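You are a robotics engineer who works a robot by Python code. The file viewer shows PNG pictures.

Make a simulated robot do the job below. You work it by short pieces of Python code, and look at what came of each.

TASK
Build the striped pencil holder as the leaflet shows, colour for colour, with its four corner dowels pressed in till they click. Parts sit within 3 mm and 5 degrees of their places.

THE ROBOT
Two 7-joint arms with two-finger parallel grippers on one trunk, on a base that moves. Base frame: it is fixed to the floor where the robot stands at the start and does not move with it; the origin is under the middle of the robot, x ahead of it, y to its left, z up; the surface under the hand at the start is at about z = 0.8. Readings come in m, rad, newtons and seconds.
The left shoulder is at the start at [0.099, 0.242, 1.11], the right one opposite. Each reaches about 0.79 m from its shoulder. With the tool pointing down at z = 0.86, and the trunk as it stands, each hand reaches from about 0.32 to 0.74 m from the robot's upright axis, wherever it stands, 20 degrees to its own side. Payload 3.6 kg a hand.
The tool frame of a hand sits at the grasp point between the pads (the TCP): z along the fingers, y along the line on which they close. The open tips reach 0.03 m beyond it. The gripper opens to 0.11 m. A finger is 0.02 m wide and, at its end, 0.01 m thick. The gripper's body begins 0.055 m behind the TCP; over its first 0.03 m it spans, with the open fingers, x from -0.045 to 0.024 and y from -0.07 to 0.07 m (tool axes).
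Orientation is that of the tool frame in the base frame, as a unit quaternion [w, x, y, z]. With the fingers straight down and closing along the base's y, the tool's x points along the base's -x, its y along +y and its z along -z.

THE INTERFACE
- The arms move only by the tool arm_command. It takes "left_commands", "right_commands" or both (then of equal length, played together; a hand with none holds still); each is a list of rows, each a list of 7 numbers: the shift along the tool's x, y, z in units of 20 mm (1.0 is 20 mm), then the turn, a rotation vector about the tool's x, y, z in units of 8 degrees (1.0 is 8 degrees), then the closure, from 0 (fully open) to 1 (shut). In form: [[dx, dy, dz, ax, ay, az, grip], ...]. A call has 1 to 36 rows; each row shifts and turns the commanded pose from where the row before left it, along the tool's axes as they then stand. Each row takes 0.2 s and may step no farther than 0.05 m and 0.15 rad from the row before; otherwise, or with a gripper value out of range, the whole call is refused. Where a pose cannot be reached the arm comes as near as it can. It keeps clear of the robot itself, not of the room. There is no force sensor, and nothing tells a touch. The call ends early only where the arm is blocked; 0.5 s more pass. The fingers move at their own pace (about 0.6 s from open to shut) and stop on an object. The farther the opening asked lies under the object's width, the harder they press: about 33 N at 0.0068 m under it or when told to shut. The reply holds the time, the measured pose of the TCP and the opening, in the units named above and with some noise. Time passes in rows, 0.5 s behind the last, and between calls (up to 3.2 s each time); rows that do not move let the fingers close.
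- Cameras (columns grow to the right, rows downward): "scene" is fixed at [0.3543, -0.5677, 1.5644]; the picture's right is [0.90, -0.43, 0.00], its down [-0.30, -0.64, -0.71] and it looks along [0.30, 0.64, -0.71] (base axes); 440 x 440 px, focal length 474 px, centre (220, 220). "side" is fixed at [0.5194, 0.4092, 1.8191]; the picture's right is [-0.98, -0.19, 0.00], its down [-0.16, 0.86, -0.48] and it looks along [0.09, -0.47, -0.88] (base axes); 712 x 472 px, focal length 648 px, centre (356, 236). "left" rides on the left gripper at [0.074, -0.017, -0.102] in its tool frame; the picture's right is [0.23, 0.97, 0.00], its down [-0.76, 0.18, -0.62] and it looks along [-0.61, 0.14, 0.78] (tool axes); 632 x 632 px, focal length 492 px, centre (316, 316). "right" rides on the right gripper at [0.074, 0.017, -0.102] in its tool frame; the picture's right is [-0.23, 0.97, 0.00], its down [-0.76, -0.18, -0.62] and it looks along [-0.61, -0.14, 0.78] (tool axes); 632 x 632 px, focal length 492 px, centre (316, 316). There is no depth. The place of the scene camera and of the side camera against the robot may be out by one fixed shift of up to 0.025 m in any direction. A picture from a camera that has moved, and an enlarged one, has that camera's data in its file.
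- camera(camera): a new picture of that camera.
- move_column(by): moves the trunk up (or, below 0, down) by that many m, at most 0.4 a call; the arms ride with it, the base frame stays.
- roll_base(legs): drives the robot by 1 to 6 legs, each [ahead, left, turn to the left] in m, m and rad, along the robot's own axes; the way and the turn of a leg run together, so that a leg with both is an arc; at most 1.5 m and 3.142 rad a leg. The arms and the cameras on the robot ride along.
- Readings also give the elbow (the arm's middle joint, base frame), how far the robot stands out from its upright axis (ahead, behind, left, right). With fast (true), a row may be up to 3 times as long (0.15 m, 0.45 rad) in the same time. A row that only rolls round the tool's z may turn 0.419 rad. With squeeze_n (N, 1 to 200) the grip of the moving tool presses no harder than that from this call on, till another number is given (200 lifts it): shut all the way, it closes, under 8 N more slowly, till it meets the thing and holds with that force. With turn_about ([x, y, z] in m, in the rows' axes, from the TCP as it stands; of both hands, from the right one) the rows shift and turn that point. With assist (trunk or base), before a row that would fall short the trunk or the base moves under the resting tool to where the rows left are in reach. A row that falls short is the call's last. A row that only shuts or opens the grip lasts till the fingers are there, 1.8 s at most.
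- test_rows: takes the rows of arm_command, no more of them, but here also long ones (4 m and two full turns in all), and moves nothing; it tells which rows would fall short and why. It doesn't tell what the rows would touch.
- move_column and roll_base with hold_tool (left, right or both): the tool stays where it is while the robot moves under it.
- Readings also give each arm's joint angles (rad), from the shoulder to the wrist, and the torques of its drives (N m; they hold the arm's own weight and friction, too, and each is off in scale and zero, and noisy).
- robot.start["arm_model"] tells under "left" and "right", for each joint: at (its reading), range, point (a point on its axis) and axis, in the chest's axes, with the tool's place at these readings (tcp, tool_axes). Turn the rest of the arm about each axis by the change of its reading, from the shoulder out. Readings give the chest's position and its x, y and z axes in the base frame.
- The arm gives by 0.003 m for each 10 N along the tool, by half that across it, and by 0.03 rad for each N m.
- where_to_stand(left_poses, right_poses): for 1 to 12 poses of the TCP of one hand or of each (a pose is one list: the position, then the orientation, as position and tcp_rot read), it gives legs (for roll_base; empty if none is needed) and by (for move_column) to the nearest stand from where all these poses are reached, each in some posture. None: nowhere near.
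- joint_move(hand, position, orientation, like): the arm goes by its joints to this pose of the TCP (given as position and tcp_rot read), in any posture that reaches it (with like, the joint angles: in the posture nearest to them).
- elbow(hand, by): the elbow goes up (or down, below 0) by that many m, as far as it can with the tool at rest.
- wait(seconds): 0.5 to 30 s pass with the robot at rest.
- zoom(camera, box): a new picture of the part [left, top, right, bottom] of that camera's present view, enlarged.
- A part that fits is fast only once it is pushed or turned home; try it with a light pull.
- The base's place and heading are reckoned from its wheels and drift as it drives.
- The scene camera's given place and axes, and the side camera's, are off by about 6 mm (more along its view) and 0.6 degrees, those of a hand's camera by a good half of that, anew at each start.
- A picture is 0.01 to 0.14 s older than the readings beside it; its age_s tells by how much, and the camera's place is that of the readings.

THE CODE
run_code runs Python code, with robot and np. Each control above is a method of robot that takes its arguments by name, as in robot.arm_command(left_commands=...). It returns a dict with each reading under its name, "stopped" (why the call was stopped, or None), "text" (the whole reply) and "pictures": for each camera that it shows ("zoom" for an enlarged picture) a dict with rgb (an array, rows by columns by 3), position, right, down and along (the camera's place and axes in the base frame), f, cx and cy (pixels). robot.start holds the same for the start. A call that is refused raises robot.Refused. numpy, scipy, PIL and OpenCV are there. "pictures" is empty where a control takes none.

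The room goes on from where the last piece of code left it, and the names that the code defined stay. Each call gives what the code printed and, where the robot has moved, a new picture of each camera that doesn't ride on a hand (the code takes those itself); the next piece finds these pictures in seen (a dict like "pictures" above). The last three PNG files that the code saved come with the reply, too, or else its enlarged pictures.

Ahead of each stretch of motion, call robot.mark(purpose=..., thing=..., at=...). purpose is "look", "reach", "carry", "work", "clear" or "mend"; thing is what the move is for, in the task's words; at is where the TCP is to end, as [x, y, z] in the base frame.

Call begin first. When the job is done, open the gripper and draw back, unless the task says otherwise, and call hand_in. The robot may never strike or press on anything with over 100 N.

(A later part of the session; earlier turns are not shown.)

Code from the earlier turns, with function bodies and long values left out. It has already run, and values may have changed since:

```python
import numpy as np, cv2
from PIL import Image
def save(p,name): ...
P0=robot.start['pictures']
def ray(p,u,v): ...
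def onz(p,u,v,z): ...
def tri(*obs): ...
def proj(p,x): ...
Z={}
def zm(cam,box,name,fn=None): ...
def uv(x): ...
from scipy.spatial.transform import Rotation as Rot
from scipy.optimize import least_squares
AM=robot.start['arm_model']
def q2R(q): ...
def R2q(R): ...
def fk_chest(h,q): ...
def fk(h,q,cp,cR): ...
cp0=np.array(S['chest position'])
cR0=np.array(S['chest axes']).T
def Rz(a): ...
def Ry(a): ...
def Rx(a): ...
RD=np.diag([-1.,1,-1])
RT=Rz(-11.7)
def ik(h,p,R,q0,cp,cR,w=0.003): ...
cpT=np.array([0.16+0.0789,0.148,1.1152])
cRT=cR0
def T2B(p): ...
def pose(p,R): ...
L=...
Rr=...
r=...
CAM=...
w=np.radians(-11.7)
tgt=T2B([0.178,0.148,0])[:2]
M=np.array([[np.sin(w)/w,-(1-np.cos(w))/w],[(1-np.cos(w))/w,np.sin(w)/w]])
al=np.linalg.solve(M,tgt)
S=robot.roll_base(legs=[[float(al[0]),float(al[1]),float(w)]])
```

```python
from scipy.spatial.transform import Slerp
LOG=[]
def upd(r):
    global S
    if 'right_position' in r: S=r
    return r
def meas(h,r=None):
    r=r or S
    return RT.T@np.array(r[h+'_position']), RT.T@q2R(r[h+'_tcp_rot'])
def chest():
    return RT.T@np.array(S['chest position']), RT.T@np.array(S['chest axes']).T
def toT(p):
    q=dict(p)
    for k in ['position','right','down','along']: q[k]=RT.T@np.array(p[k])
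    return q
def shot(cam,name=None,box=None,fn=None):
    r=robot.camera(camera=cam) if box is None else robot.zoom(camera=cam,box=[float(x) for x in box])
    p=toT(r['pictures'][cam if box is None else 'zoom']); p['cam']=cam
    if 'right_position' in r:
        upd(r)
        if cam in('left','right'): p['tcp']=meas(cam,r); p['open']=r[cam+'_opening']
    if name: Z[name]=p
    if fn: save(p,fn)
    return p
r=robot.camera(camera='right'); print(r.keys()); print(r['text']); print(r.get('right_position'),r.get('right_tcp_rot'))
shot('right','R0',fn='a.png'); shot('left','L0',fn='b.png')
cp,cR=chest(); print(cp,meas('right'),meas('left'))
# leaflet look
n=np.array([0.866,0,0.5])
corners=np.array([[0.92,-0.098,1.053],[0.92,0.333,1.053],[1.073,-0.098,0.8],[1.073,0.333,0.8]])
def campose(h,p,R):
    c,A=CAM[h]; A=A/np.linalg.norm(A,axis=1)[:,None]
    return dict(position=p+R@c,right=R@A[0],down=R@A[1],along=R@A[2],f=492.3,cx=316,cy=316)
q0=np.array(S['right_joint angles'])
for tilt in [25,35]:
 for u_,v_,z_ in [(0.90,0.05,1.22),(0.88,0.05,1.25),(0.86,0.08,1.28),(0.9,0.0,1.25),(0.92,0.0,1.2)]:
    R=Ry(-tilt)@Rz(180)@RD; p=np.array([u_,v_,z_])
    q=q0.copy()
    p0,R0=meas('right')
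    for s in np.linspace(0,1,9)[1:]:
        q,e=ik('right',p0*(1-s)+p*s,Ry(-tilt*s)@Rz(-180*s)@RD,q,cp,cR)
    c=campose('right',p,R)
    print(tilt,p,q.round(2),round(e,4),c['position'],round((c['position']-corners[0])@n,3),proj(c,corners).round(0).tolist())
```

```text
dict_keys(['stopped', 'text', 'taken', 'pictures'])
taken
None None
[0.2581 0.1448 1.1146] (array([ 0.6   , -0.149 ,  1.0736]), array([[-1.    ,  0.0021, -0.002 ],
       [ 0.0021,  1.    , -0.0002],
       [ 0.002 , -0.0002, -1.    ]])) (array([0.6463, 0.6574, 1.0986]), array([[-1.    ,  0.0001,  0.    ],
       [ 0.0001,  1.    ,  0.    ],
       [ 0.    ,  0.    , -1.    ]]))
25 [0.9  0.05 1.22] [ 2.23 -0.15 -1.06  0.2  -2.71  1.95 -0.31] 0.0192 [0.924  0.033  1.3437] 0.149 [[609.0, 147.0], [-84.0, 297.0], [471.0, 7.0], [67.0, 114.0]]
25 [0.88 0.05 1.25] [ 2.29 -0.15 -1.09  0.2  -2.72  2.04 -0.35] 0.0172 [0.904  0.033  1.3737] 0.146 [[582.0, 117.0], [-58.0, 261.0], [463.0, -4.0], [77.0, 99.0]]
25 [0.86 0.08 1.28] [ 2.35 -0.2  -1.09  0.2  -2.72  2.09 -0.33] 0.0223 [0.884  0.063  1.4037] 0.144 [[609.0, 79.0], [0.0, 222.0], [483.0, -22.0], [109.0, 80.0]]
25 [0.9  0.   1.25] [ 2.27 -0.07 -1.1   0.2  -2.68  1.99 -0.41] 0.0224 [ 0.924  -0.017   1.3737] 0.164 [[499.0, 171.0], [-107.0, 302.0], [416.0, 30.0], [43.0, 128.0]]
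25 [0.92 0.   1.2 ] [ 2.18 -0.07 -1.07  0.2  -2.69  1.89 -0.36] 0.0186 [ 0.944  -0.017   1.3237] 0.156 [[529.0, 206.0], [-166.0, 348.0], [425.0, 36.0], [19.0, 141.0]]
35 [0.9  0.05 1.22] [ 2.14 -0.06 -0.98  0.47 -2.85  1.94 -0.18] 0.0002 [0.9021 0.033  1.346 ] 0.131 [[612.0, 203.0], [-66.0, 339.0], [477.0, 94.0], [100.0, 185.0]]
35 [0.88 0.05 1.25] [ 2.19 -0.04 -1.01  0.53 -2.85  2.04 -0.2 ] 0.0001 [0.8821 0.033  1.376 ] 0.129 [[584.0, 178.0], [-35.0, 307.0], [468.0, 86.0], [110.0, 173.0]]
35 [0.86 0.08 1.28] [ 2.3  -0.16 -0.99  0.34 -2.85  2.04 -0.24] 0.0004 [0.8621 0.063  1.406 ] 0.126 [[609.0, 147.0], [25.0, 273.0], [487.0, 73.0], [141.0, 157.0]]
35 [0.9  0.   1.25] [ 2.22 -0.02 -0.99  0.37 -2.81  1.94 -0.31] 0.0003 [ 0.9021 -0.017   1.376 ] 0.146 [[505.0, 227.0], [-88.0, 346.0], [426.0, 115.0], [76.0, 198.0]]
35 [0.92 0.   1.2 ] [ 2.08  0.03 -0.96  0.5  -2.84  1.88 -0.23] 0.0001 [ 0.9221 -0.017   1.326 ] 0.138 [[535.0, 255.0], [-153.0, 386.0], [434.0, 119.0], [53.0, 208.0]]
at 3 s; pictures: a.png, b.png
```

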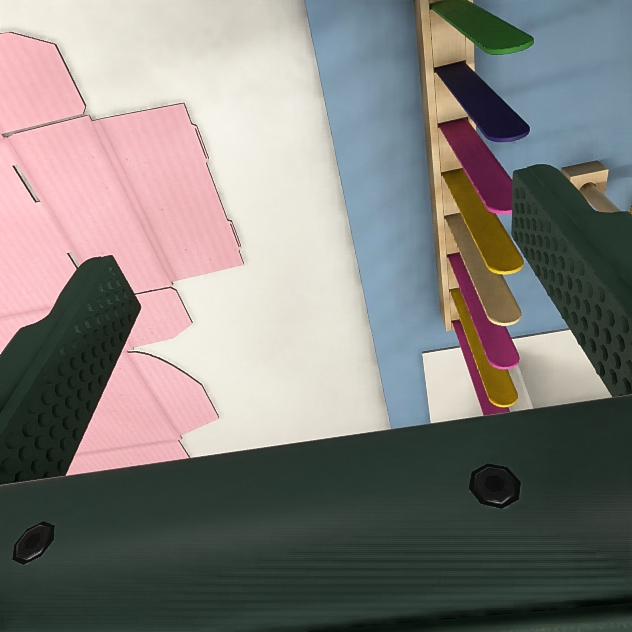

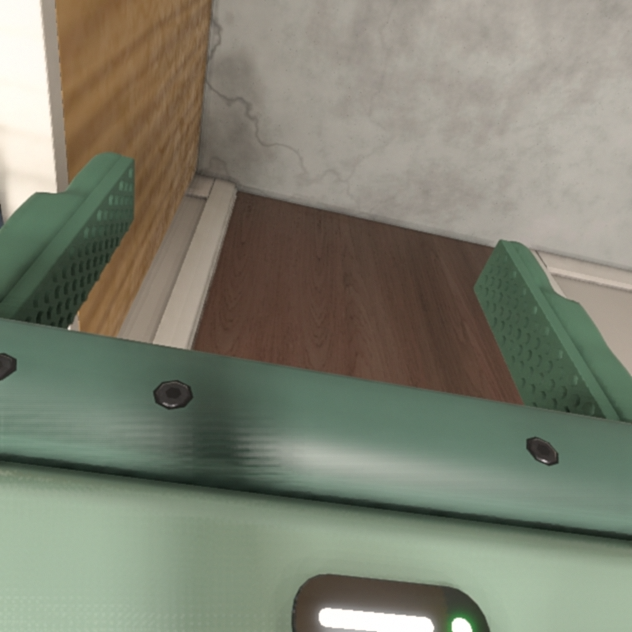

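```python
from scipy.optimize import minimize
rg=np.array(AM['right']['range'])
def cost(q):
    p,R,pts=fk('right',q,cp,cR); c=campose('right',p,R)
    px=proj(c,corners)
    ctr=corners.mean(0); d=c['position']-ctr
    J=-(d@n)/np.linalg.norm(d)
    pen=np.sum(np.maximum(0,15-px[:,0])**2+np.maximum(0,px[:,0]-617)**2+np.maximum(0,12-px[:,1])**2)
    lim=np.interp(px[:,0],[0,80,470,520,632],[300,245,180,150,190])
    pen+=np.sum(np.maximum(0,px[:,1]-lim)**2)
    return J+pen*1e-4+100*max(0,1.17-p[2])**2+0.002*np.sum((q-qg)**2)
qg=np.array([2.3,-0.16,-0.99,0.34,-2.7,2.04,-0.24])
lo=rg[:,0]+0.12;hi=rg[:,1]-0.12;lo[3]=0.42
s=minimize(cost,qg,bounds=list(zip(lo,hi)))
qL=s.x;pL,RL,pts=fk('right',qL,cp,cR);c=campose('right',pL,RL)
print(s.fun,qL,pL,RL,c['position'],proj(c,corners),np.array(pts))

CMD={h:meas(h) for h in ['left','right']}
GR={'left':0.0,'right':0.0}
def rows_from(p0,R0,poses):
    rows=[];p,R=p0,R0
    for (pn,Rn,g) in poses:
        d=R.T@(pn-p)/0.02; a=Rot.from_matrix(R.T@Rn).as_rotvec()/np.radians(8)
        rows.append([float(x) for x in (*d,*a,g)]); p,R=pn,Rn
    return rows
def smooth(s): return s*s*(3-2*s)
p0,R0=CMD['right']
# rotation: yaw goes negative through -180, then the residual tilt
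Rres=RL@(Rz(-180)@RD).T; rv=Rot.from_matrix(Rres).as_rotvec(); print(np.degrees(rv))
N=28;poses=[]
for i in range(1,N+1):
    s_=i/N; e=0.5*s_+0.5*smooth(s_)
    ez=1-(1-e)**2
    p=p0+(pL-p0)*np.array([e,e,ez])
    poses.append((p,Rot.from_rotvec(rv*e).as_matrix()@Rz(-180*e)@RD,0.0))
rows=rows_from(p0,R0,poses); print(np.abs(np.array(rows)).max(0),max(np.linalg.norm(r[3:6]) for r in rows)*np.radians(8))
r=robot.test_rows(right_commands=rows); print(r['text'])
```

```text
-0.30552071697065775 [ 2.1163  0.0989 -0.9116  0.42   -2.5789  1.9097 -0.2551] [ 0.9062 -0.0093  1.2096] [[ 0.8792  0.0305  0.4753]
 [-0.1143 -0.9553  0.2725]
 [ 0.4624 -0.294  -0.8365]] [ 0.9233 -0.0618  1.3241] [[618.2381 186.4562]
 [ 14.2581 290.4773]
 [560.7756  11.7381]
 [172.7893 133.0872]] [[ 0.2768 -0.0289  1.1105]
 [ 0.2768 -0.0969  1.1105]
 [ 0.365  -0.1062  1.1401]
 [ 0.5675 -0.105   1.2267]
 [ 0.6569 -0.106   1.2637]
 [ 0.816  -0.0611  1.3686]
 [ 0.8421 -0.046   1.3225]]
[ 17.184  -28.4395  -2.5414]
[0.6209 0.7963 0.3569 0.1785 0.1618 1.0176 0.    ] 0.1444157362922589
every row is in reach
at 3 s; pictures: scene, side
```

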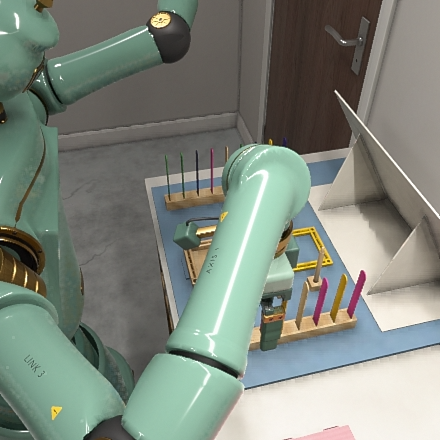

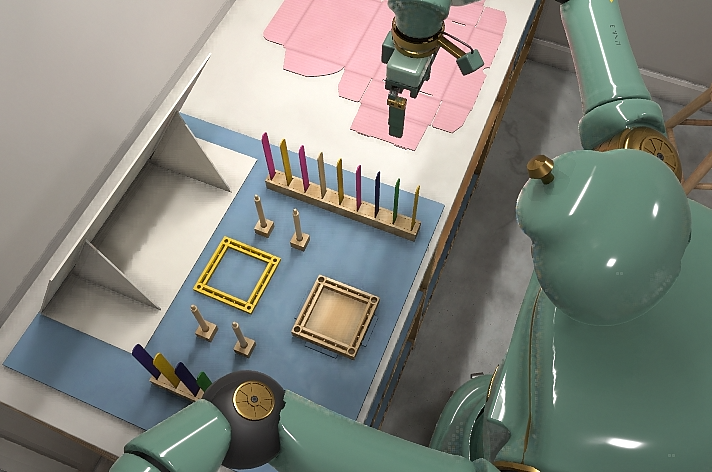

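```python
robot.mark(purpose='look',thing='leaflet',at=[float(x) for x in T2B(pL)])
r=upd(robot.arm_command(right_commands=rows)); print(r['text']); print(r['pictures'].keys())
CMD['right']=(poses[-1][0],poses[-1][1])
pm,Rm=meas('right'); print(pm-pL,np.degrees(Rot.from_matrix(Rm@RL.T).as_rotvec()))
shot('right','leaf',fn='a.png')
```

```text
time_s: 9.8
left_position: [0.7663, 0.5128, 1.0983]
left_tcp_rot: [-0.001, 0.102, 0.995, 0.0]
left_opening: 0.1101
left_joint angles: [2.009, -0.061, 1.267, 1.424, 0.435, 2.461, 0.757]
left_joint torques: [15.91, 0.31, -4.94, -1.49, 0.14, -0.17, -0.04]
left_elbow: [0.6471, 0.2684, 1.1869]
right_position: [0.8849, -0.1912, 1.2116]
right_tcp_rot: [-0.122, 0.952, -0.117, 0.257]
right_opening: 0.1096
right_joint angles: [2.121, 0.106, -0.97, 0.431, -2.515, 1.899, -0.243]
right_joint torques: [21.2, 1.05, 3.69, 3.65, 0.14, -0.32, 0.16]
right_elbow: [0.5304, -0.2198, 1.2282]
right joints allow a turn about the tool's z of: [3.316, -2.793]
trunk travel left (down, up): [-0.227, 0.536]
robot x, y, heading: [0.2064, 0.1077, -0.207]
stands out: [0.763, 0.289, 0.584, 0.324]
chest position: [0.2805, 0.0893, 1.1172]
chest axes: [[0.9554, -0.1985, -0.2186], [0.2035, 0.9791, 0.0], [0.214, -0.0445, 0.9758]]
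dict_keys([])
[-0.0009  0.0015  0.002 ] [-0.1151  0.1466  0.2943]
at 10 s; pictures: scene, side, a.png
```

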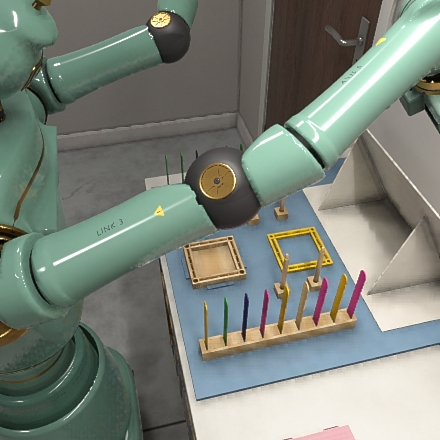

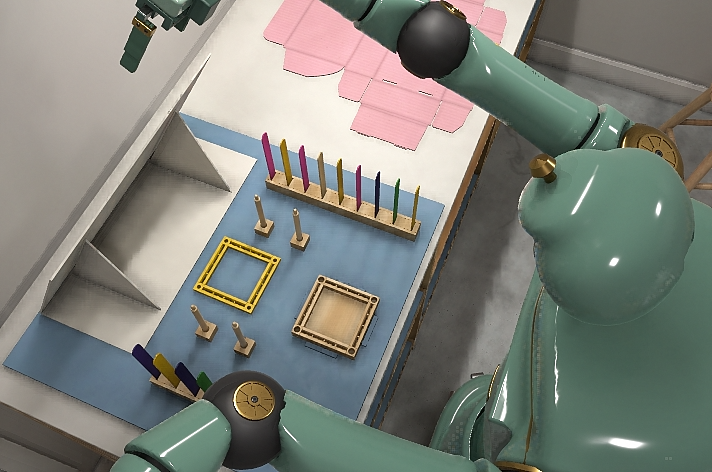

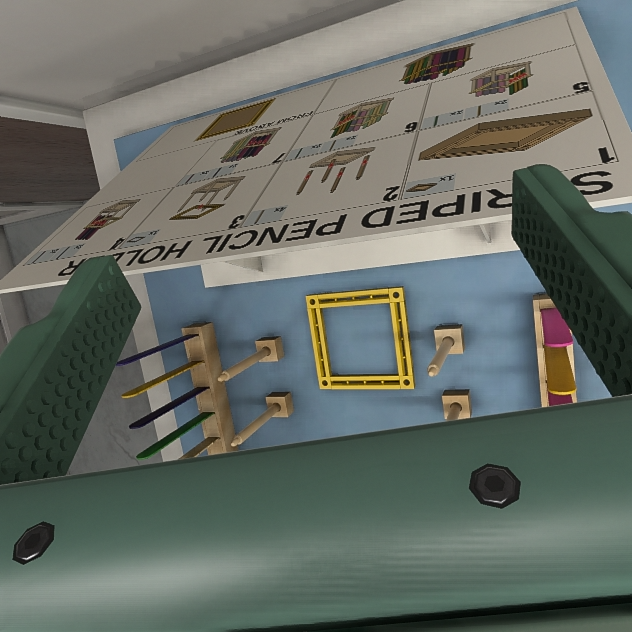

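```python
TL=np.array([0.92,-0.098,1.053]);TR=np.array([0.92,0.333,1.053]);BL=np.array([1.073,-0.098,0.8])
W,H=2150,1480
aa,bb=np.meshgrid(np.linspace(-0.04,1.04,W),np.linspace(-0.05,1.1,H))
PP=TL+aa[...,None]*(TR-TL)+bb[...,None]*(BL-TL)
def mosaic(cam,PP,boxes,store=None):
    acc=np.zeros(PP.shape[:2]+(3,));ws=np.zeros(PP.shape[:2])
    for bx in boxes:
        p=shot(cam,box=bx); 
        if store is not None: store.append(p)
        px=proj(p,PP).astype(np.float32); h_,w_=p['rgb'].shape[:2]
        im=cv2.remap(np.asarray(p['rgb']).astype(np.float32),px[...,0]-.5,px[...,1]-.5,cv2.INTER_CUBIC)
        wt=np.clip(np.minimum(np.minimum(px[...,0]-3,w_-3-px[...,0]),np.minimum(px[...,1]-3,h_-3-px[...,1]))/40,0,1)
        acc+=im*wt[...,None];ws+=wt
    return np.clip(acc/np.maximum(ws,1e-6)[...,None],0,255).astype(np.uint8)
boxes=[[x,y,x+106,y+106] for x in range(0,527,87) for y in range(0,200,64)]
LZ=[]
mo=mosaic('right',PP,boxes,LZ)
Image.fromarray(mo).resize((1433,987),Image.LANCZOS).save('a.png')
Image.fromarray(mo).save('/workdir/runs/start0/leaf_full.png')
```

```text
at 10 s; pictures: a.png
```

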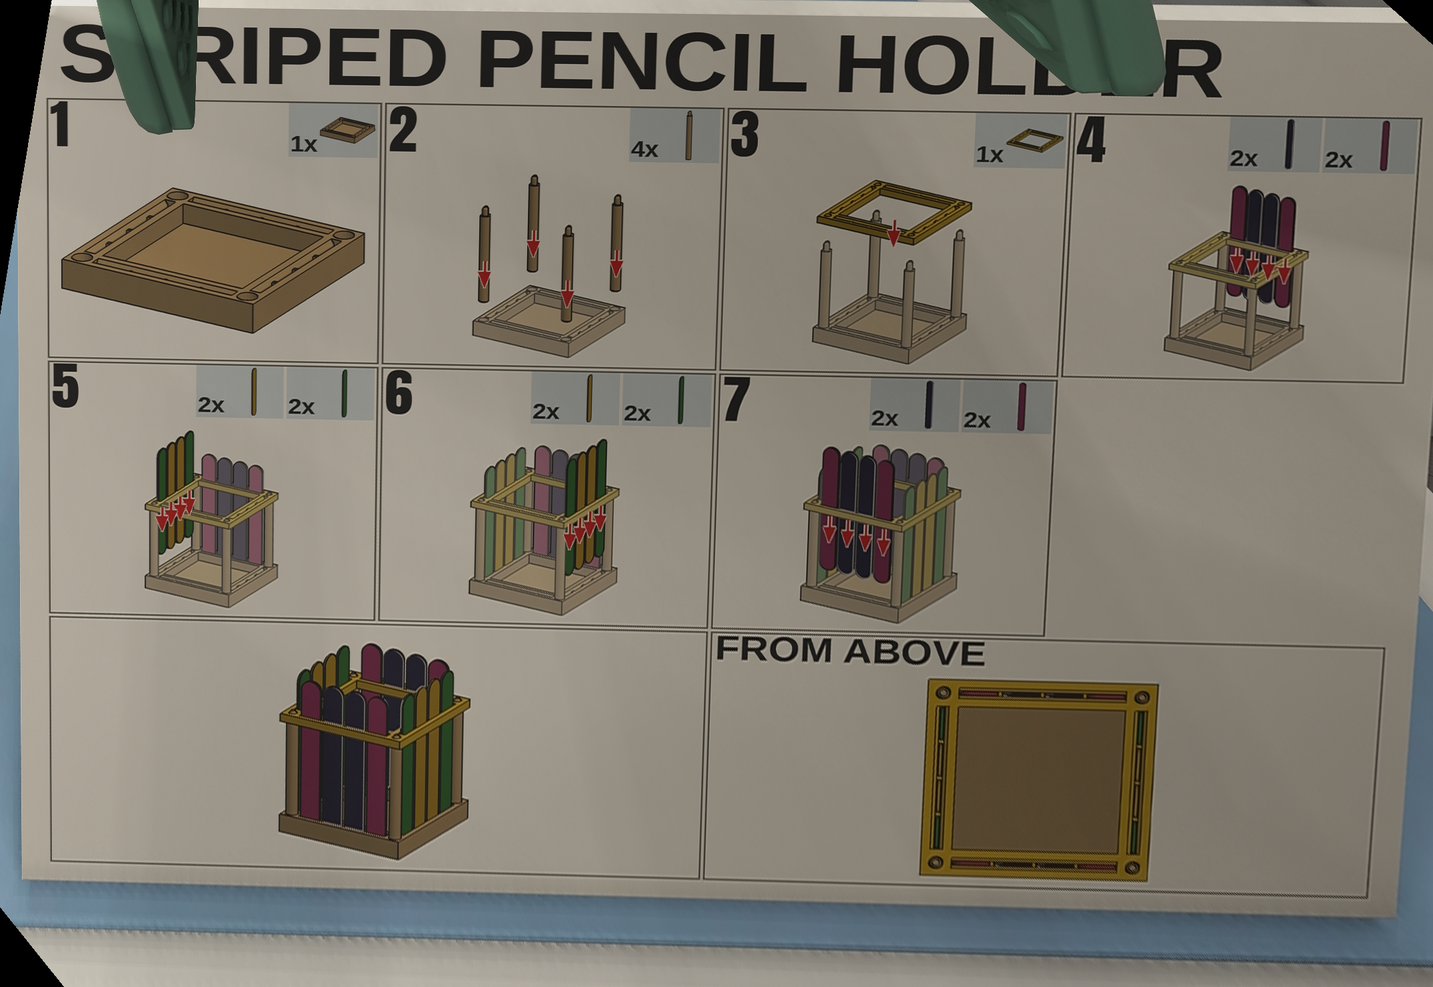

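```python
def crop(im,box,s,fn,gain=1.0):
    c=im[box[1]:box[3],box[0]:box[2]].astype(float)*gain
    Image.fromarray(np.clip(c,0,255).astype(np.uint8)).resize((int(c.shape[1]*s),int(c.shape[0]*s)),Image.LANCZOS).save(fn)
crop(mo,[1080,150,2150,580],1.4,'a.png',1.6)
crop(mo,[60,530,1600,960],1.0,'b.png',1.6)
crop(mo,[380,930,1780,1340],1.1,'c.png',1.7)
```

```text
at 10 s; pictures: a.png, b.png, c.png
```

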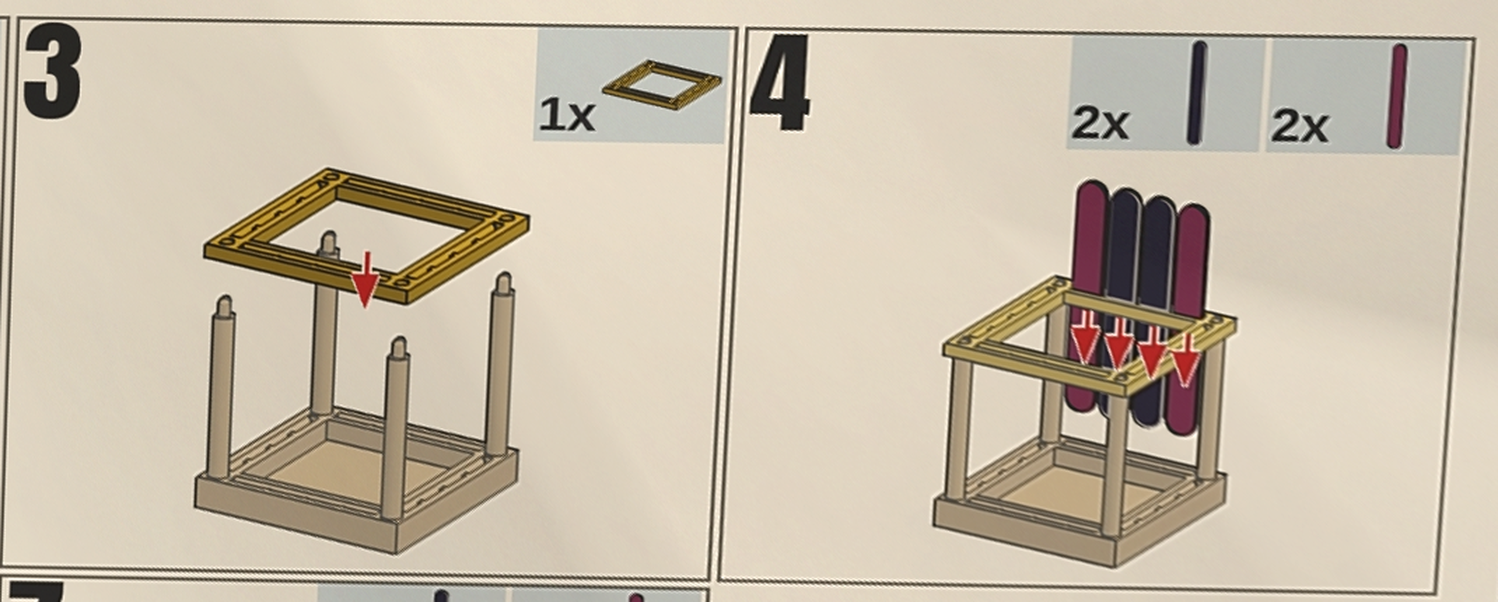

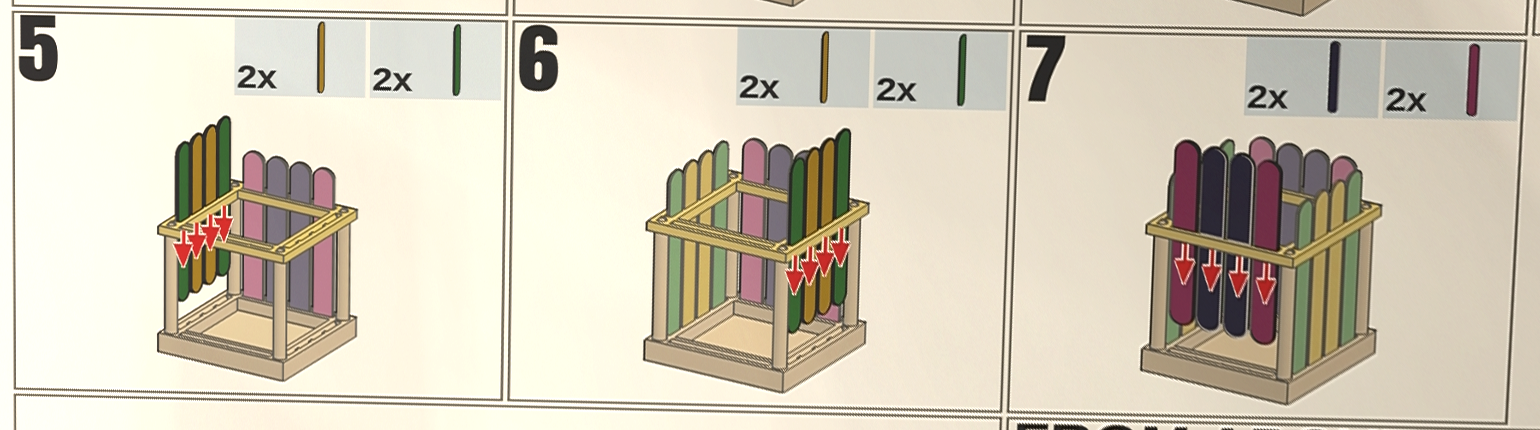

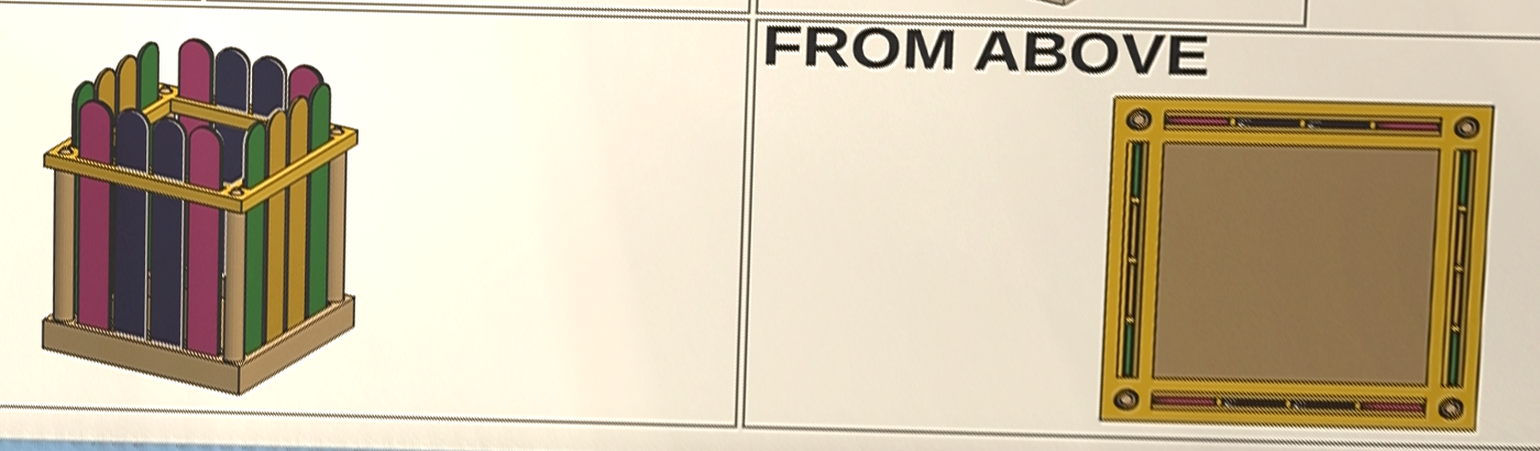

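```python
def camtool(p,h):
    t,R=meas(h); return R.T@(p['position']-t),R.T@np.array([p['right'],p['down'],p['along']]).T
for i in range(3):
    p=shot('right'); print(p['position'],p['along'],p['right'])
print(camtool(p,'right'))
shot('right','r1_frame',[295,275,425,405],'a.png')
shot('right','r1_dowR',[390,310,500,420],'b.png')
shot('right','r1_dowL',[190,325,320,455],'c.png')
shot('right','r1_rackL',[105,310,255,460])
shot('right','r1_rackR',[500,285,630,415])
for nm,bx in dict(base=[178,222,258,302],frame=[262,212,342,292],dowR=[262,232,342,312],dowL=[228,165,308,245],rackR1=[190,270,290,370],rackR2=[270,255,380,365]).items(): shot('scene','sc_'+nm,bx)
for nm,bx in dict(base=[278,270,396,366],frame=[180,230,298,316],dowL=[170,290,288,368],dowR=[225,185,343,263],rackR1=[330,150,448,250],rackR2=[245,125,363,225]).items(): shot('side','sd_'+nm,bx)
```

```text
[ 0.9225 -0.0598  1.3252] [-0.1724  0.4145 -0.8935] [-0.1655 -0.9064 -0.3886]
[ 0.9225 -0.0598  1.3252] [-0.1724  0.4145 -0.8935] [-0.1655 -0.9064 -0.3886]
[ 0.9225 -0.0598  1.3252] [-0.1724  0.4145 -0.8935] [-0.1655 -0.9064 -0.3886]
(array([ 0.0731,  0.0171, -0.1013]), array([[-0.2261, -0.7607, -0.6084],
       [ 0.9741, -0.1766, -0.1411],
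       [-0.0001, -0.6246,  0.781 ]]))
at 10 s; pictures: a.png, b.png, c.png
```

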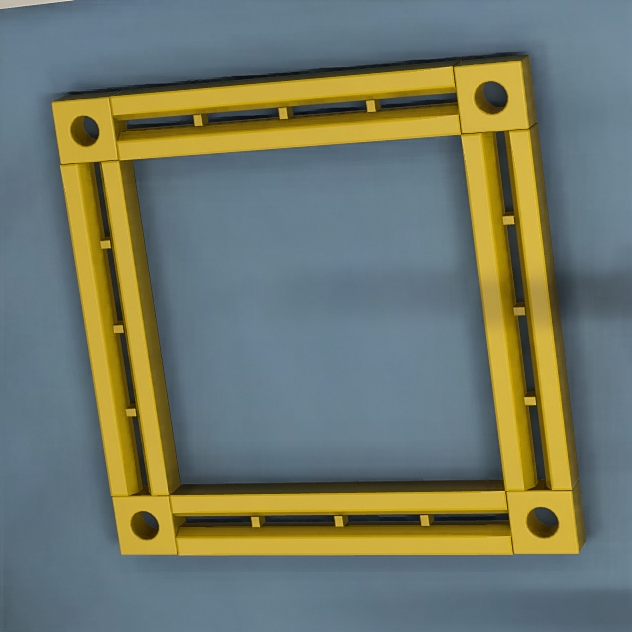

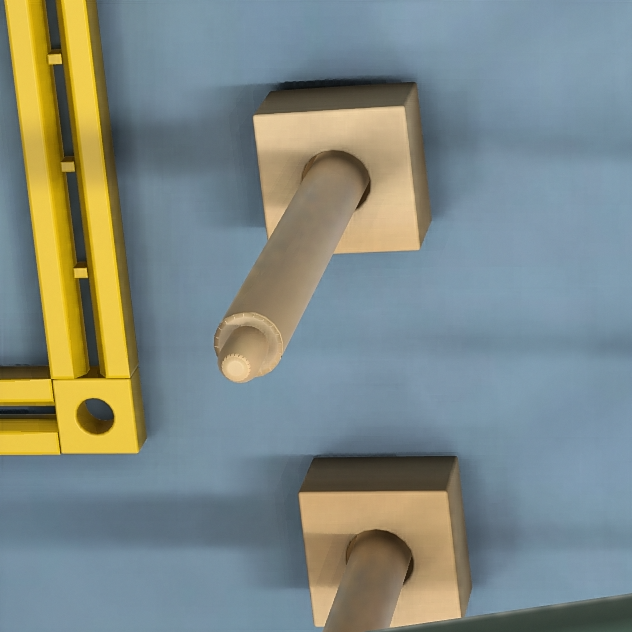

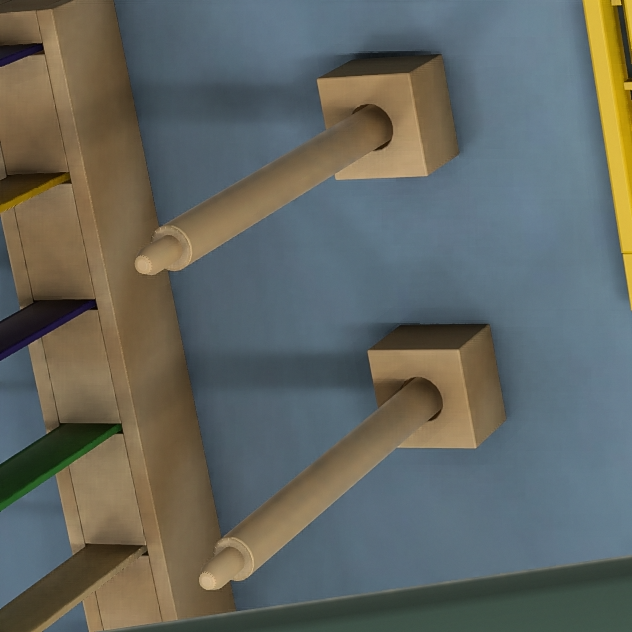

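```python
def tile(names,fn,s=1.0):
    ims=[np.asarray(Z[n]['rgb'] if isinstance(n,str) else n) for n in names]
    h=max(i.shape[0] for i in ims)
    out=np.concatenate([np.pad(i,((0,h-i.shape[0]),(0,0),(0,0))) for i in ims],1).astype(np.uint8)
    im=Image.fromarray(out)
    if s!=1: im=im.resize((int(im.width*s),int(im.height*s)),Image.LANCZOS)
    im.save(fn)
tile(['sc_base','sc_frame','sc_dowR'],'a.png')
tile(['sc_dowL','sc_rackR1','sc_rackR2'],'b.png')
tile(['sd_dowR','r1_rackR'],'c.png')
```

```text
at 10 s; pictures: a.png, b.png, c.png
```

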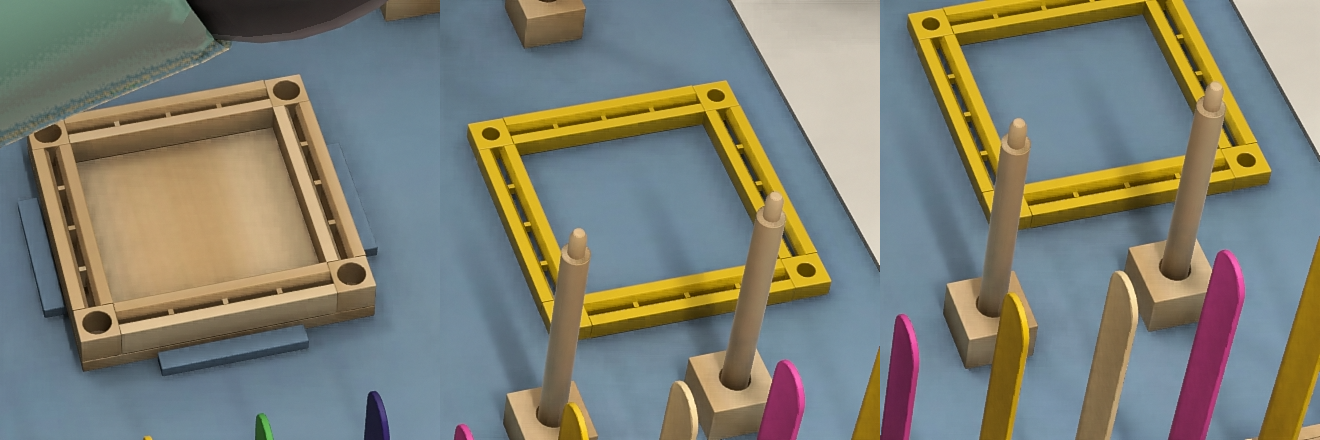

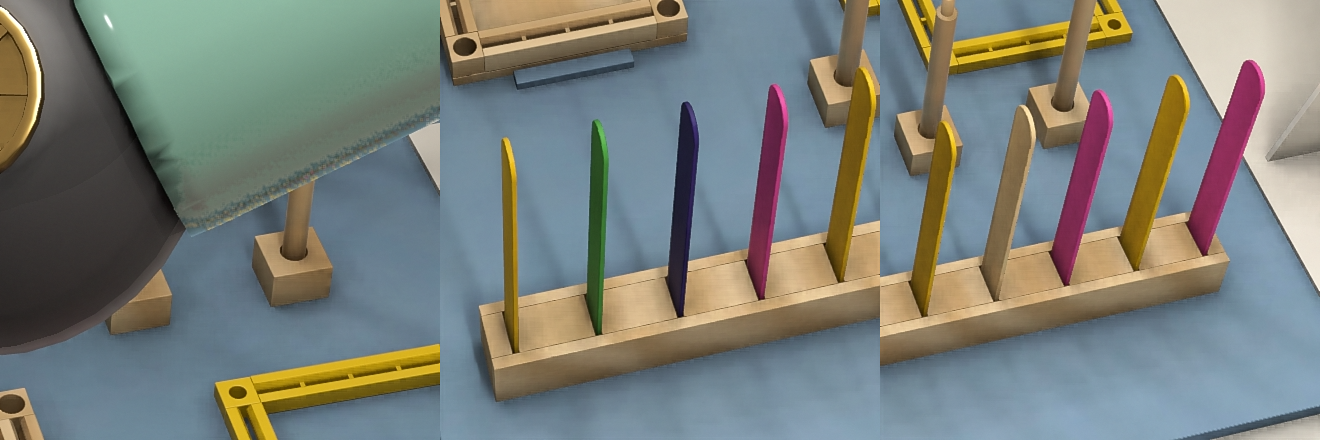

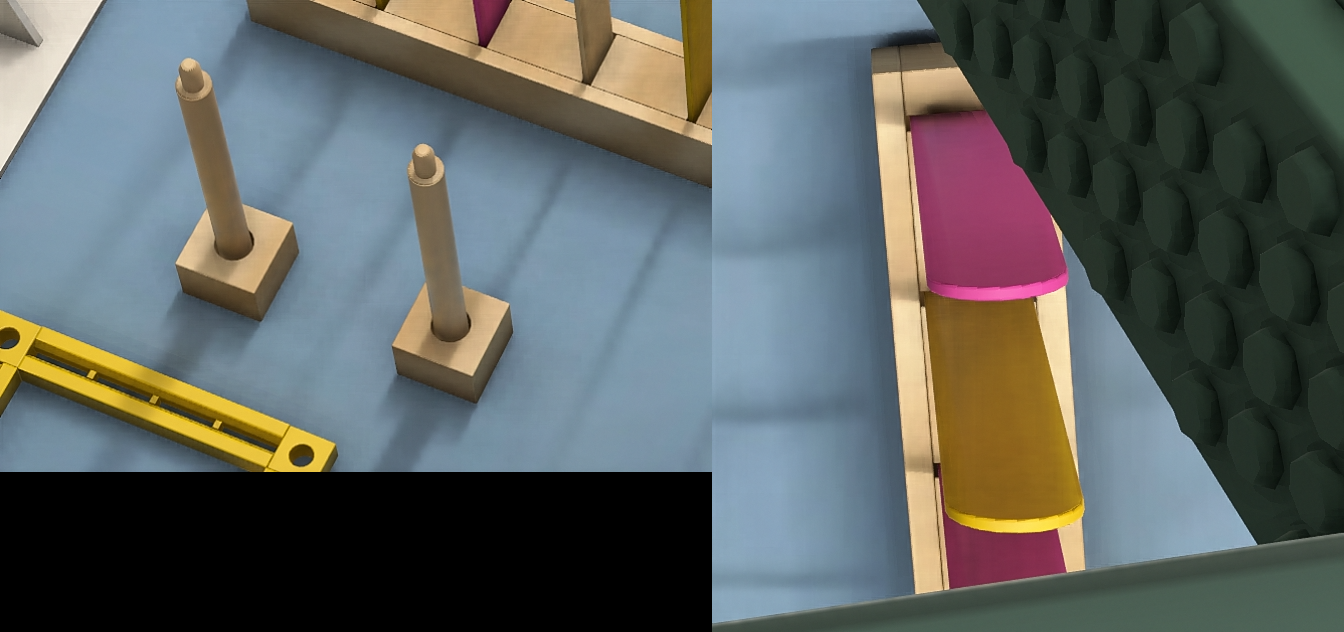

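```python
from scipy.ndimage import map_coordinates, gaussian_filter
def samp(im,pts):  # pts (...,2) pixel coords with centre at +0.5
    return np.stack([map_coordinates(im[...,c],[pts[...,1]-.5,pts[...,0]-.5],order=1,mode='nearest') for c in range(3)],-1)
def fit_hole(p,u,v,z,r0,span=0.0015,arc=None,sign=1):
    im=gaussian_filter(np.asarray(p['rgb']).astype(float),(0.7,0.7,0))
    c=onz(p,u,v,z);r=r0
    ang=np.linspace(0,2*np.pi,72,endpoint=False) if arc is None else np.radians(np.linspace(arc[0],arc[1],50))
    D=np.stack([np.cos(ang),np.sin(ang),0*ang],1)
    for it in range(4):
        ts=np.linspace(-span,span,61)
        P=c+D[:,None,:]*(r+ts)[None,:,None]
        I=np.log(samp(im,proj(p,P)).sum(-1)+10)
        g=np.gradient(I,axis=1)*sign
        k=g.argmax(1); E=c+D*(r+ts[k])[:,None]
        s=least_squares(lambda x:(np.linalg.norm(E[:,:2]-x[:2],axis=1)-x[2])*1e3,[c[0],c[1],r],loss='cauchy',f_scale=0.1)
        c=np.array([s.x[0],s.x[1],z]);r=s.x[2];span=max(span*0.6,0.0006)
    return proj(p,c),r,float(np.median(np.abs(s.fun)))
OBS=[]
def add(img,name,u,v,sig=1.0): OBS.append((img,name,float(u),float(v),sig))
def addhole(img,name,u,v,z,r0,**k):
    px,r,e=fit_hole(Z[img],u,v,z,r0,**k); print(img,name,px.round(1),round(r*2000,2),round(e,3)); add(img,name,*px,0.6)
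# names: F/B + (n near, f far)(r right,l left)
for nm,(u,v) in dict(Ffl=(85,130),Ffr=(491,97),Fnl=(145,525),Fnr=(542,521)).items(): addhole('r1_frame',nm,u,v,0.80,0.0036)
for nm,(u,v) in dict(Ffr=(286,59),Ffl=(135,311),Fnr=(554,166),Fnl=(411,426)).items(): addhole('sd_frame',nm,u,v,0.80,0.0036)
for nm,(u,v) in dict(Fnl=(51,134),Ffl=(275,96),Ffr=(366,270)).items(): addhole('sc_frame',nm,u,v,0.80,0.0036)
for nm,(u,v) in dict(Bfr=(279,46),Bfl=(160,291),Bnr=(538,146),Bnl=(428,399)).items(): addhole('sd_base',nm,u,v,0.81,0.0055)
for nm,(u,v) in dict(Bfl=(286,91),Bfr=(351,273),Bnr=(97,322)).items(): addhole('sc_base',nm,u,v,0.81,0.0055)
# dowel tips and stand corners
add('r1_dowR','Dfr',235,368);add('r1_dowL','Dfl',143,265);add('r1_dowL','Dnl',207,581)
add('sd_dowR','Dfr',189,65);add('sd_dowR','Dnr',423,151);add('sd_dowL','Dfl',135,97);add('sd_dowL','Dnl',386,200)
add('sc_dowR','Dnr',138,123);add('sc_dowR','Dfr',335,86)
add('r1_dowR','Sfr_fl',253,115);add('r1_dowR','Sfr_fr',404,106);add('r1_dowR','Sfr_nr',420,250);add('r1_dowR','Snr_fl',299,492);add('r1_dowR','Snr_fr',447,490)
add('sd_dowR','Sfr_fl',176,263);add('sd_dowR','Sfr_nr',293,222);add('sd_dowR','Sfr_nl',257,293);add('sd_dowR','Snr_fl',392,344);add('sd_dowR','Snr_nl',475,374);add('sd_dowR','Snr_nr',510,303)
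add('r1_dowL','Sfl_fl',318,78);add('r1_dowL','Sfl_fr',410,72);add('r1_dowL','Sfl_nr',428,176);add('r1_dowL','Sfl_nl',336,179)
add('sd_dowL','Sfl_fl',151,262);add('sd_dowL','Sfl_nl',239,293);add('sd_dowL','Sfl_nr',282,213)
def dclose(p): return tuple(np.round(np.r_[p['position'],p['along']],4))
def corr(p,x,y=None):
    q=dict(p);A=np.array([p['right'],p['down'],p['along']]).T
    A=Rot.from_matrix(A).as_matrix()
    if y is not None: x=x+y
    A2=A@Rot.from_rotvec(x[3:]).as_matrix()
    q['position']=p['position']+A@x[:3];q['right'],q['down'],q['along']=A2.T
    return q
CC={c:np.zeros(6) for c in ['left','right','scene','side']};VC={};PT={}
def vkey(p): return (p['cam'],)+dclose(p)
def C(p,view=True):
    if isinstance(p,str): p=Z[p]
    return corr(p,CC[p['cam']],VC.get(vkey(p)) if view else None)
EXTRA=[]
def BA(verbose=True):
    from collections import defaultdict
    by=defaultdict(list)
    for o in OBS: by[o[1]].append(o)
    names=[n for n,l in by.items() if len({vkey(Z[o[0]]) for o in l})>=2]
    obs=[o for o in OBS if o[1] in names]
    views=sorted({vkey(Z[o[0]]) for o in obs if Z[o[0]]['cam'] in('left','right')})
    cams=list(CC)
    X0=np.array([tri(*[(C(o[0]),o[2],o[3]) for o in by[n]])[0] for n in names])
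    x0=np.r_[np.concatenate([CC[c] for c in cams]),np.concatenate([VC.get(v,np.zeros(6)) for v in views]),X0.ravel()]
    nv=len(views);imgs=sorted({o[0] for o in obs})
    idx={im:[i for i,o in enumerate(obs) if o[0]==im] for im in imgs}
    pi=np.array([names.index(o[1]) for o in obs]);uvv=np.array([[o[2],o[3]] for o in obs]);sg=np.array([o[4] for o in obs])
    def f(x,full=False):
        cc=x[:24].reshape(4,6);vc=x[24:24+6*nv].reshape(nv,6);X=x[24+6*nv:].reshape(-1,3)
        res=np.zeros((len(obs),2))
        for im in imgs:
            p=Z[im];k=vkey(p)
            q=corr(p,cc[cams.index(p['cam'])],vc[views.index(k)] if k in views else None)
            ii=idx[im];res[ii]=proj(q,X[pi[ii]])-uvv[ii]
        if full: return res
        pr=[cc[0]/np.r_[[.002]*3,[.005]*3],cc[1]/np.r_[[.002]*3,[.005]*3],cc[2]/np.r_[[.015]*3,[.01]*3],cc[3]/np.r_[[.015]*3,[.01]*3],(vc/np.r_[[VS[0]]*3,[VS[1]]*3]).ravel()]
        d=dict(zip(names,X))
        ex=[np.atleast_1d(e(d,cc)) for e in EXTRA]
        return np.concatenate([(res/sg[:,None]).ravel()]+pr+ex)
    s=least_squares(f,x0,x_scale=1e-3,loss='soft_l1',f_scale=2)
    x=s.x;J=s.jac;cov=np.linalg.pinv(J.T@J);sd_=np.sqrt(np.diag(cov))
    for i,c in enumerate(cams): CC[c]=x[6*i:6*i+6].copy()
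    for i,v in enumerate(views): VC[v]=x[24+6*i:30+6*i].copy()
    for i,n_ in enumerate(names): PT[n_]=x[24+6*nv+3*i:27+6*nv+3*i].copy()
    res=f(x,True)
    for i,c in enumerate(cams): print(c,(CC[c][:3]*1e3).round(2),np.degrees(CC[c][3:]).round(3),'+-',(sd_[6*i:6*i+3]*1e3).round(2),np.degrees(sd_[6*i+3:6*i+6]).round(3))
    for v in views: print(' view',v[:4],(VC[v][:3]*1e3).round(2),np.degrees(VC[v][3:]).round(3))
    if verbose:
        for i,n_ in enumerate(names): print(n_,PT[n_],(sd_[24+6*nv+3*i:27+6*nv+3*i]*1e3).round(1))
    print('rms',np.sqrt((res**2).mean()),[(o[0],o[1],r.round(1).tolist()) for o,r in zip(obs,res) if np.linalg.norm(r)>2.5*o[4]])
VS=(0.0003,0.001)
def sq(P):
    def e(d,cc):
        a,b,c_,e_=[d[P+k] for k in('nr','fr','fl','nl')]
        L=[np.linalg.norm(a-b),np.linalg.norm(b-c_),np.linalg.norm(c_-e_),np.linalg.norm(e_-a)]
        return np.r_[np.diff(L),np.linalg.norm(a-c_)-np.linalg.norm(b-e_),a[2]-b[2],b[2]-c_[2],c_[2]-e_[2]]/0.0001
    return e
EXTRA=[sq('F')]
BA()
```

```text
r1_frame Ffl [ 84.8 131. ] 7.37 0.059
r1_frame Ffr [491.1  97.6] 7.38 0.058
r1_frame Fnl [144.8 525.2] 7.34 0.078
r1_frame Fnr [542.5 522.3] 7.34 0.06
sd_frame Ffr [286.   59.9] 6.96 0.084
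sd_frame Ffl [135.4 311.6] 6.97 0.058
sd_frame Fnr [553.4 166.4] 7.0 0.094
sd_frame Fnl [410.6 426.6] 6.93 0.076
sc_frame Fnl [ 50.9 134. ] 6.48 0.136
sc_frame Ffl [275.9  95.7] 6.46 0.132
sc_frame Ffr [366.1 270.1] 6.59 0.087
sd_base Bfr [279.1  47.1] 10.51 0.099
sd_base Bfl [159.9 291.4] 10.56 0.08
sd_base Bnr [538.4 147.2] 10.45 0.091
sd_base Bnl [427.6 399.8] 10.64 0.062
sc_base Bfl [286.4  90.4] 10.03 0.112
sc_base Bfr [351.4 274. ] 10.11 0.103
sc_base Bnr [ 97.  322.5] 10.06 0.092
left [0. 0. 0.] [0. 0. 0.] +- [2. 2. 2.] [0.286 0.286 0.286]
right [-0.28  0.07  0.67] [0.052 0.129 0.001] +- [1.98 1.98 2.02] [0.185 0.177 0.217]
scene [  8.13  -6.17 -24.44] [0.551 0.127 0.267] +- [6.   4.71 8.87] [0.201 0.208 0.213]
side [  5.41 -27.45   1.12] [-0.021  0.048  0.146] +- [ 5.27  7.33 11.8 ] [0.242 0.177 0.221]
 view ('right', np.float64(0.9225), np.float64(-0.0598), np.float64(1.3252)) [-0.01  0.    0.01] [0.002 0.005 0.   ]
Ffl [0.8441 0.1689 0.8328] [2.8 4.2 8.2]
Ffr [0.8422 0.0738 0.8328] [2.7 3.1 8.2]
Fnl [0.7489 0.1708 0.8328] [3.5 4.2 8.2]
Fnr [0.7471 0.0756 0.8328] [3.5 3.2 8.2]
Bfr [0.6565 0.0827 0.8426] [4.5 3.3 8. ]
Bfl [0.6572 0.1779 0.8426] [4.6 4.4 8. ]
Bnr [0.5613 0.0834 0.8425] [5.8 3.5 8. ]
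Dfr [0.7918 0.0251 0.9399] [2.9 2.6 6.5]
Dfl [0.7934 0.2334 0.9401] [3.1 5.  6.5]
Dnl [0.724  0.2339 0.9401] [3.8 5.  6.6]
Dnr [0.7224 0.0257 0.9399] [3.6 2.7 6.5]
Sfr_fl [0.8047 0.0376 0.8427] [2.9 2.8 8. ]
Sfr_nr [0.7791 0.0123 0.8429] [3.1 2.7 8. ]
Snr_fl [0.7354 0.038  0.8429] [3.6 2.9 8. ]
Sfl_fl [0.8062 0.246  0.8419] [3.1 5.2 8. ]
Sfl_nr [0.7804 0.2207 0.8423] [3.3 4.9 8. ]
Sfl_nl [0.7807 0.2454 0.843 ] [3.3 5.2 8. ]
rms 0.3967150469407476 [('sd_dowL', 'Sfl_nl', [-2.6, 0.2])]
at 10 s; pictures: none, as the robot has not moved
```

```python
from scipy.interpolate import CubicSpline, PchipInterpolator
def YAW(a): return Rz(a)@RD
def plan(h,wps,vmax=0.036,wmax=0.135,blend=0.02,start=None,nmin=2,acc=0.016,vend=0.0):
    """wps: list of (p,R or None,grip or None). Corners are rounded; returns list of (p,R,g)."""
    p0,R0=start or CMD[h]; g0=GR[h]
    Ps=[p0];Rs=[R0];Gs=[g0];Vs=[]
    for w_ in wps:
        Ps.append(np.array(w_[0],float));Rs.append(Rs[-1] if w_[1] is None else w_[1]);Gs.append(Gs[-1] if w_[2] is None else w_[2]);Vs.append(w_[3] if len(w_)>3 else vmax)
    Ls=[max(np.linalg.norm(Ps[i+1]-Ps[i]),Rot.from_matrix(Rs[i].T@Rs[i+1]).magnitude()/wmax*Vs[i],1e-5) for i in range(len(wps))]
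    K=np.r_[0,np.cumsum(Ls)]; sl=Slerp(K,Rot.from_matrix(np.array(Rs))); Ps=np.array(Ps)
    ss=np.linspace(0,K[-1],600)
    def lin(s): return np.stack([np.interp(s,K,Ps[:,i]) for i in range(3)],-1)
    Pd=lin(ss)
    for i in range(1,len(K)-1):
        b=min(blend,Ls[i-1]*0.49,Ls[i]*0.49); m=np.abs(ss-K[i])<b; t=((ss[m]-K[i]+b)/(2*b))[:,None]
        Pd[m]=(1-t)**2*lin(K[i]-b)+2*t*(1-t)*Ps[i]+t**2*lin(K[i]+b)
    v=np.array(Vs)[np.clip(np.searchsorted(K,ss,'right')-1,0,len(Vs)-1)].astype(float)
    ds=ss[1]; v[0]=1e-4; v[-1]=1e-4
    for i in range(1,len(v)): v[i]=min(v[i],np.sqrt(v[i-1]**2+2*acc*ds))
    for i in range(len(v)-2,-1,-1): v[i]=min(v[i],np.sqrt(v[i+1]**2+2*acc*ds))
    T=np.r_[0,np.cumsum(2*ds/(v[1:]+v[:-1]))]; N=max(nmin,int(np.ceil(T[-1])))
    out=[]
    for k in range(1,N+1):
        s=min(np.interp(k/N*T[-1],T,ss),K[-1])
        out.append((np.array([np.interp(s,ss,Pd[:,i]) for i in range(3)]),sl(s).as_matrix(),float(np.interp(s,K,Gs))))
    return out
TC={}
def tcp_from_cam(p):
    c,A=TC[p['cam']]; Rc=Rot.from_matrix(np.array([p['right'],p['down'],p['along']]).T).as_matrix()
    R=Rc@A.T; return p['position']-R@c,R
CT={'left':[],'right':[]}
def here(h):
    p=shot(h); c,A=camtool(p,h)
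    if not CT[h] or np.linalg.norm(CT[h][-1][0]-c)>1e-9: CT[h].append((c,A))
    TC[h]=(np.mean([x[0] for x in CT[h]],0),Rot.from_matrix(np.array([x[1] for x in CT[h]])).mean().as_matrix())
    return tcp_from_cam(p)
def run(plans,test=False,**kw):
    n_=max(len(v) for v in plans.values()); args={}
    for h,ps in plans.items():
        ps=ps+[ps[-1]]*(n_-len(ps)); args[h+'_commands']=rows_from(*CMD[h],ps)
    if test:
        for i in range(0,1): print('test:',robot.test_rows(**{k:v[:36] for k,v in args.items()})['text'],n_)
        return
    for i in range(0,n_,36):
        r=upd(robot.arm_command(**{k:v[i:i+36] for k,v in args.items()},**kw))
        if r['stopped']: print('STOPPED',r['stopped']); print(r['text']); break
    for h,ps in plans.items():
        CMD[h]=(ps[-1][0],ps[-1][1]);GR[h]=ps[-1][2]; pm,Rm=here(h)
        LOG.append((h,CMD[h],(pm,Rm),r[h+'_opening'],r[h+'_joint angles'],r[h+'_joint torques']))
        print(h,'t',r['time_s'],'n',n_,'at',pm,'err mm',((pm-CMD[h][0])*1e3).round(2),'deg',np.degrees(Rot.from_matrix(Rm@CMD[h][1].T).as_rotvec()).round(2),'open',r[h+'_opening'],'q',r[h+'_joint angles'])
    return r
def mark(purpose,thing,at): robot.mark(purpose=purpose,thing=thing,at=[float(x) for x in T2B(at)])
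def G(opening): return float(np.clip(1-opening/0.11,0,1))
here('right');here('left')
ps=plan('right',[([0.82,0.015,1.16],Ry(-8)@YAW(180),0),([0.765,0.03,1.09],YAW(180),0)],blend=0.04)
mark('reach','corner dowel',[0.722,0.026,0.93])
run({'right':ps})
shot('right','r2',fn='a.png')
```

```text
right t 12.1 n 9 at [0.7637 0.0307 1.092 ] err mm [-1.27  0.66  1.96] deg [ 0.06 -0.11 -0.05] open 0.1096 q [2.049, 0.318, -1.422, 1.185, -2.32, 2.381, 0.01]
at 12 s; pictures: scene, side, a.png
```

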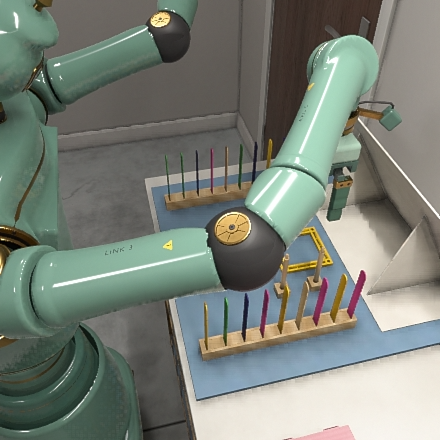

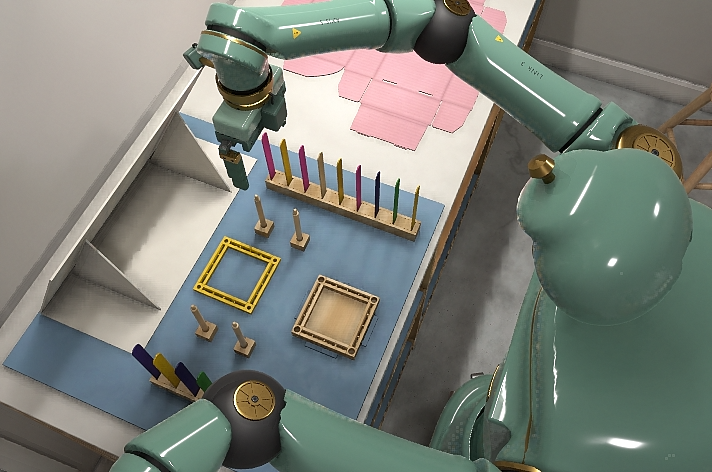

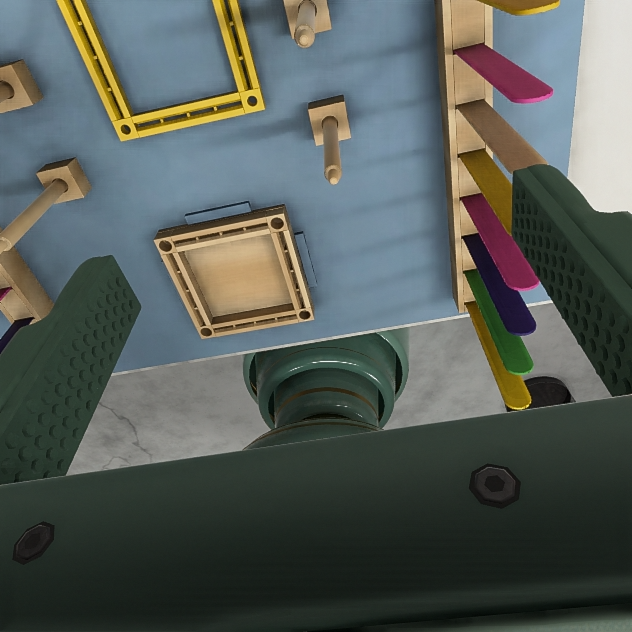

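```python
shot('right','r2_base',[148,185,322,359],'a.png')
shot('right','r2_frame',[110,10,276,176])
shot('right','r2_dowR',[275,85,385,195])
shot('right','r2_dowR2',[255,0,361,106])
shot('right','r2_dowL',[0,150,110,260])
tile(['r2_dowR','r2_dowR2'],'b.png');tile(['r2_frame','r2_dowL'],'c.png')
for nm,(u,v) in dict(Bfl=(166,245),Bfr=(277,223),Bnl=(206,330),Bnr=(304,314),Fnl=(126,129),Fnr=(252,101)).items():
    z=0.84 if nm[0]=='B' else 0.83
    im='r2_base' if nm[0]=='B' else 'r2_frame'
    px=proj(Z[im],onz(Z['r2'],u+.5,v+.5,z))
    addhole(im,nm,*px,z,0.0052 if nm[0]=='B' else 0.0034)
```

```text
r2_base Bfl [ 63.5 221.7] 10.47 0.06
r2_base Bfr [469.  139.7] 10.45 0.046
r2_base Bnl [211.4 534.6] 10.37 0.057
r2_base Bnr [569.  472.1] 10.26 0.069
r2_frame Fnl [ 59.9 455.2] 6.96 0.041
r2_frame Fnr [541.4 346.9] 6.93 0.045
at 12 s; pictures: a.png, b.png, c.png
```

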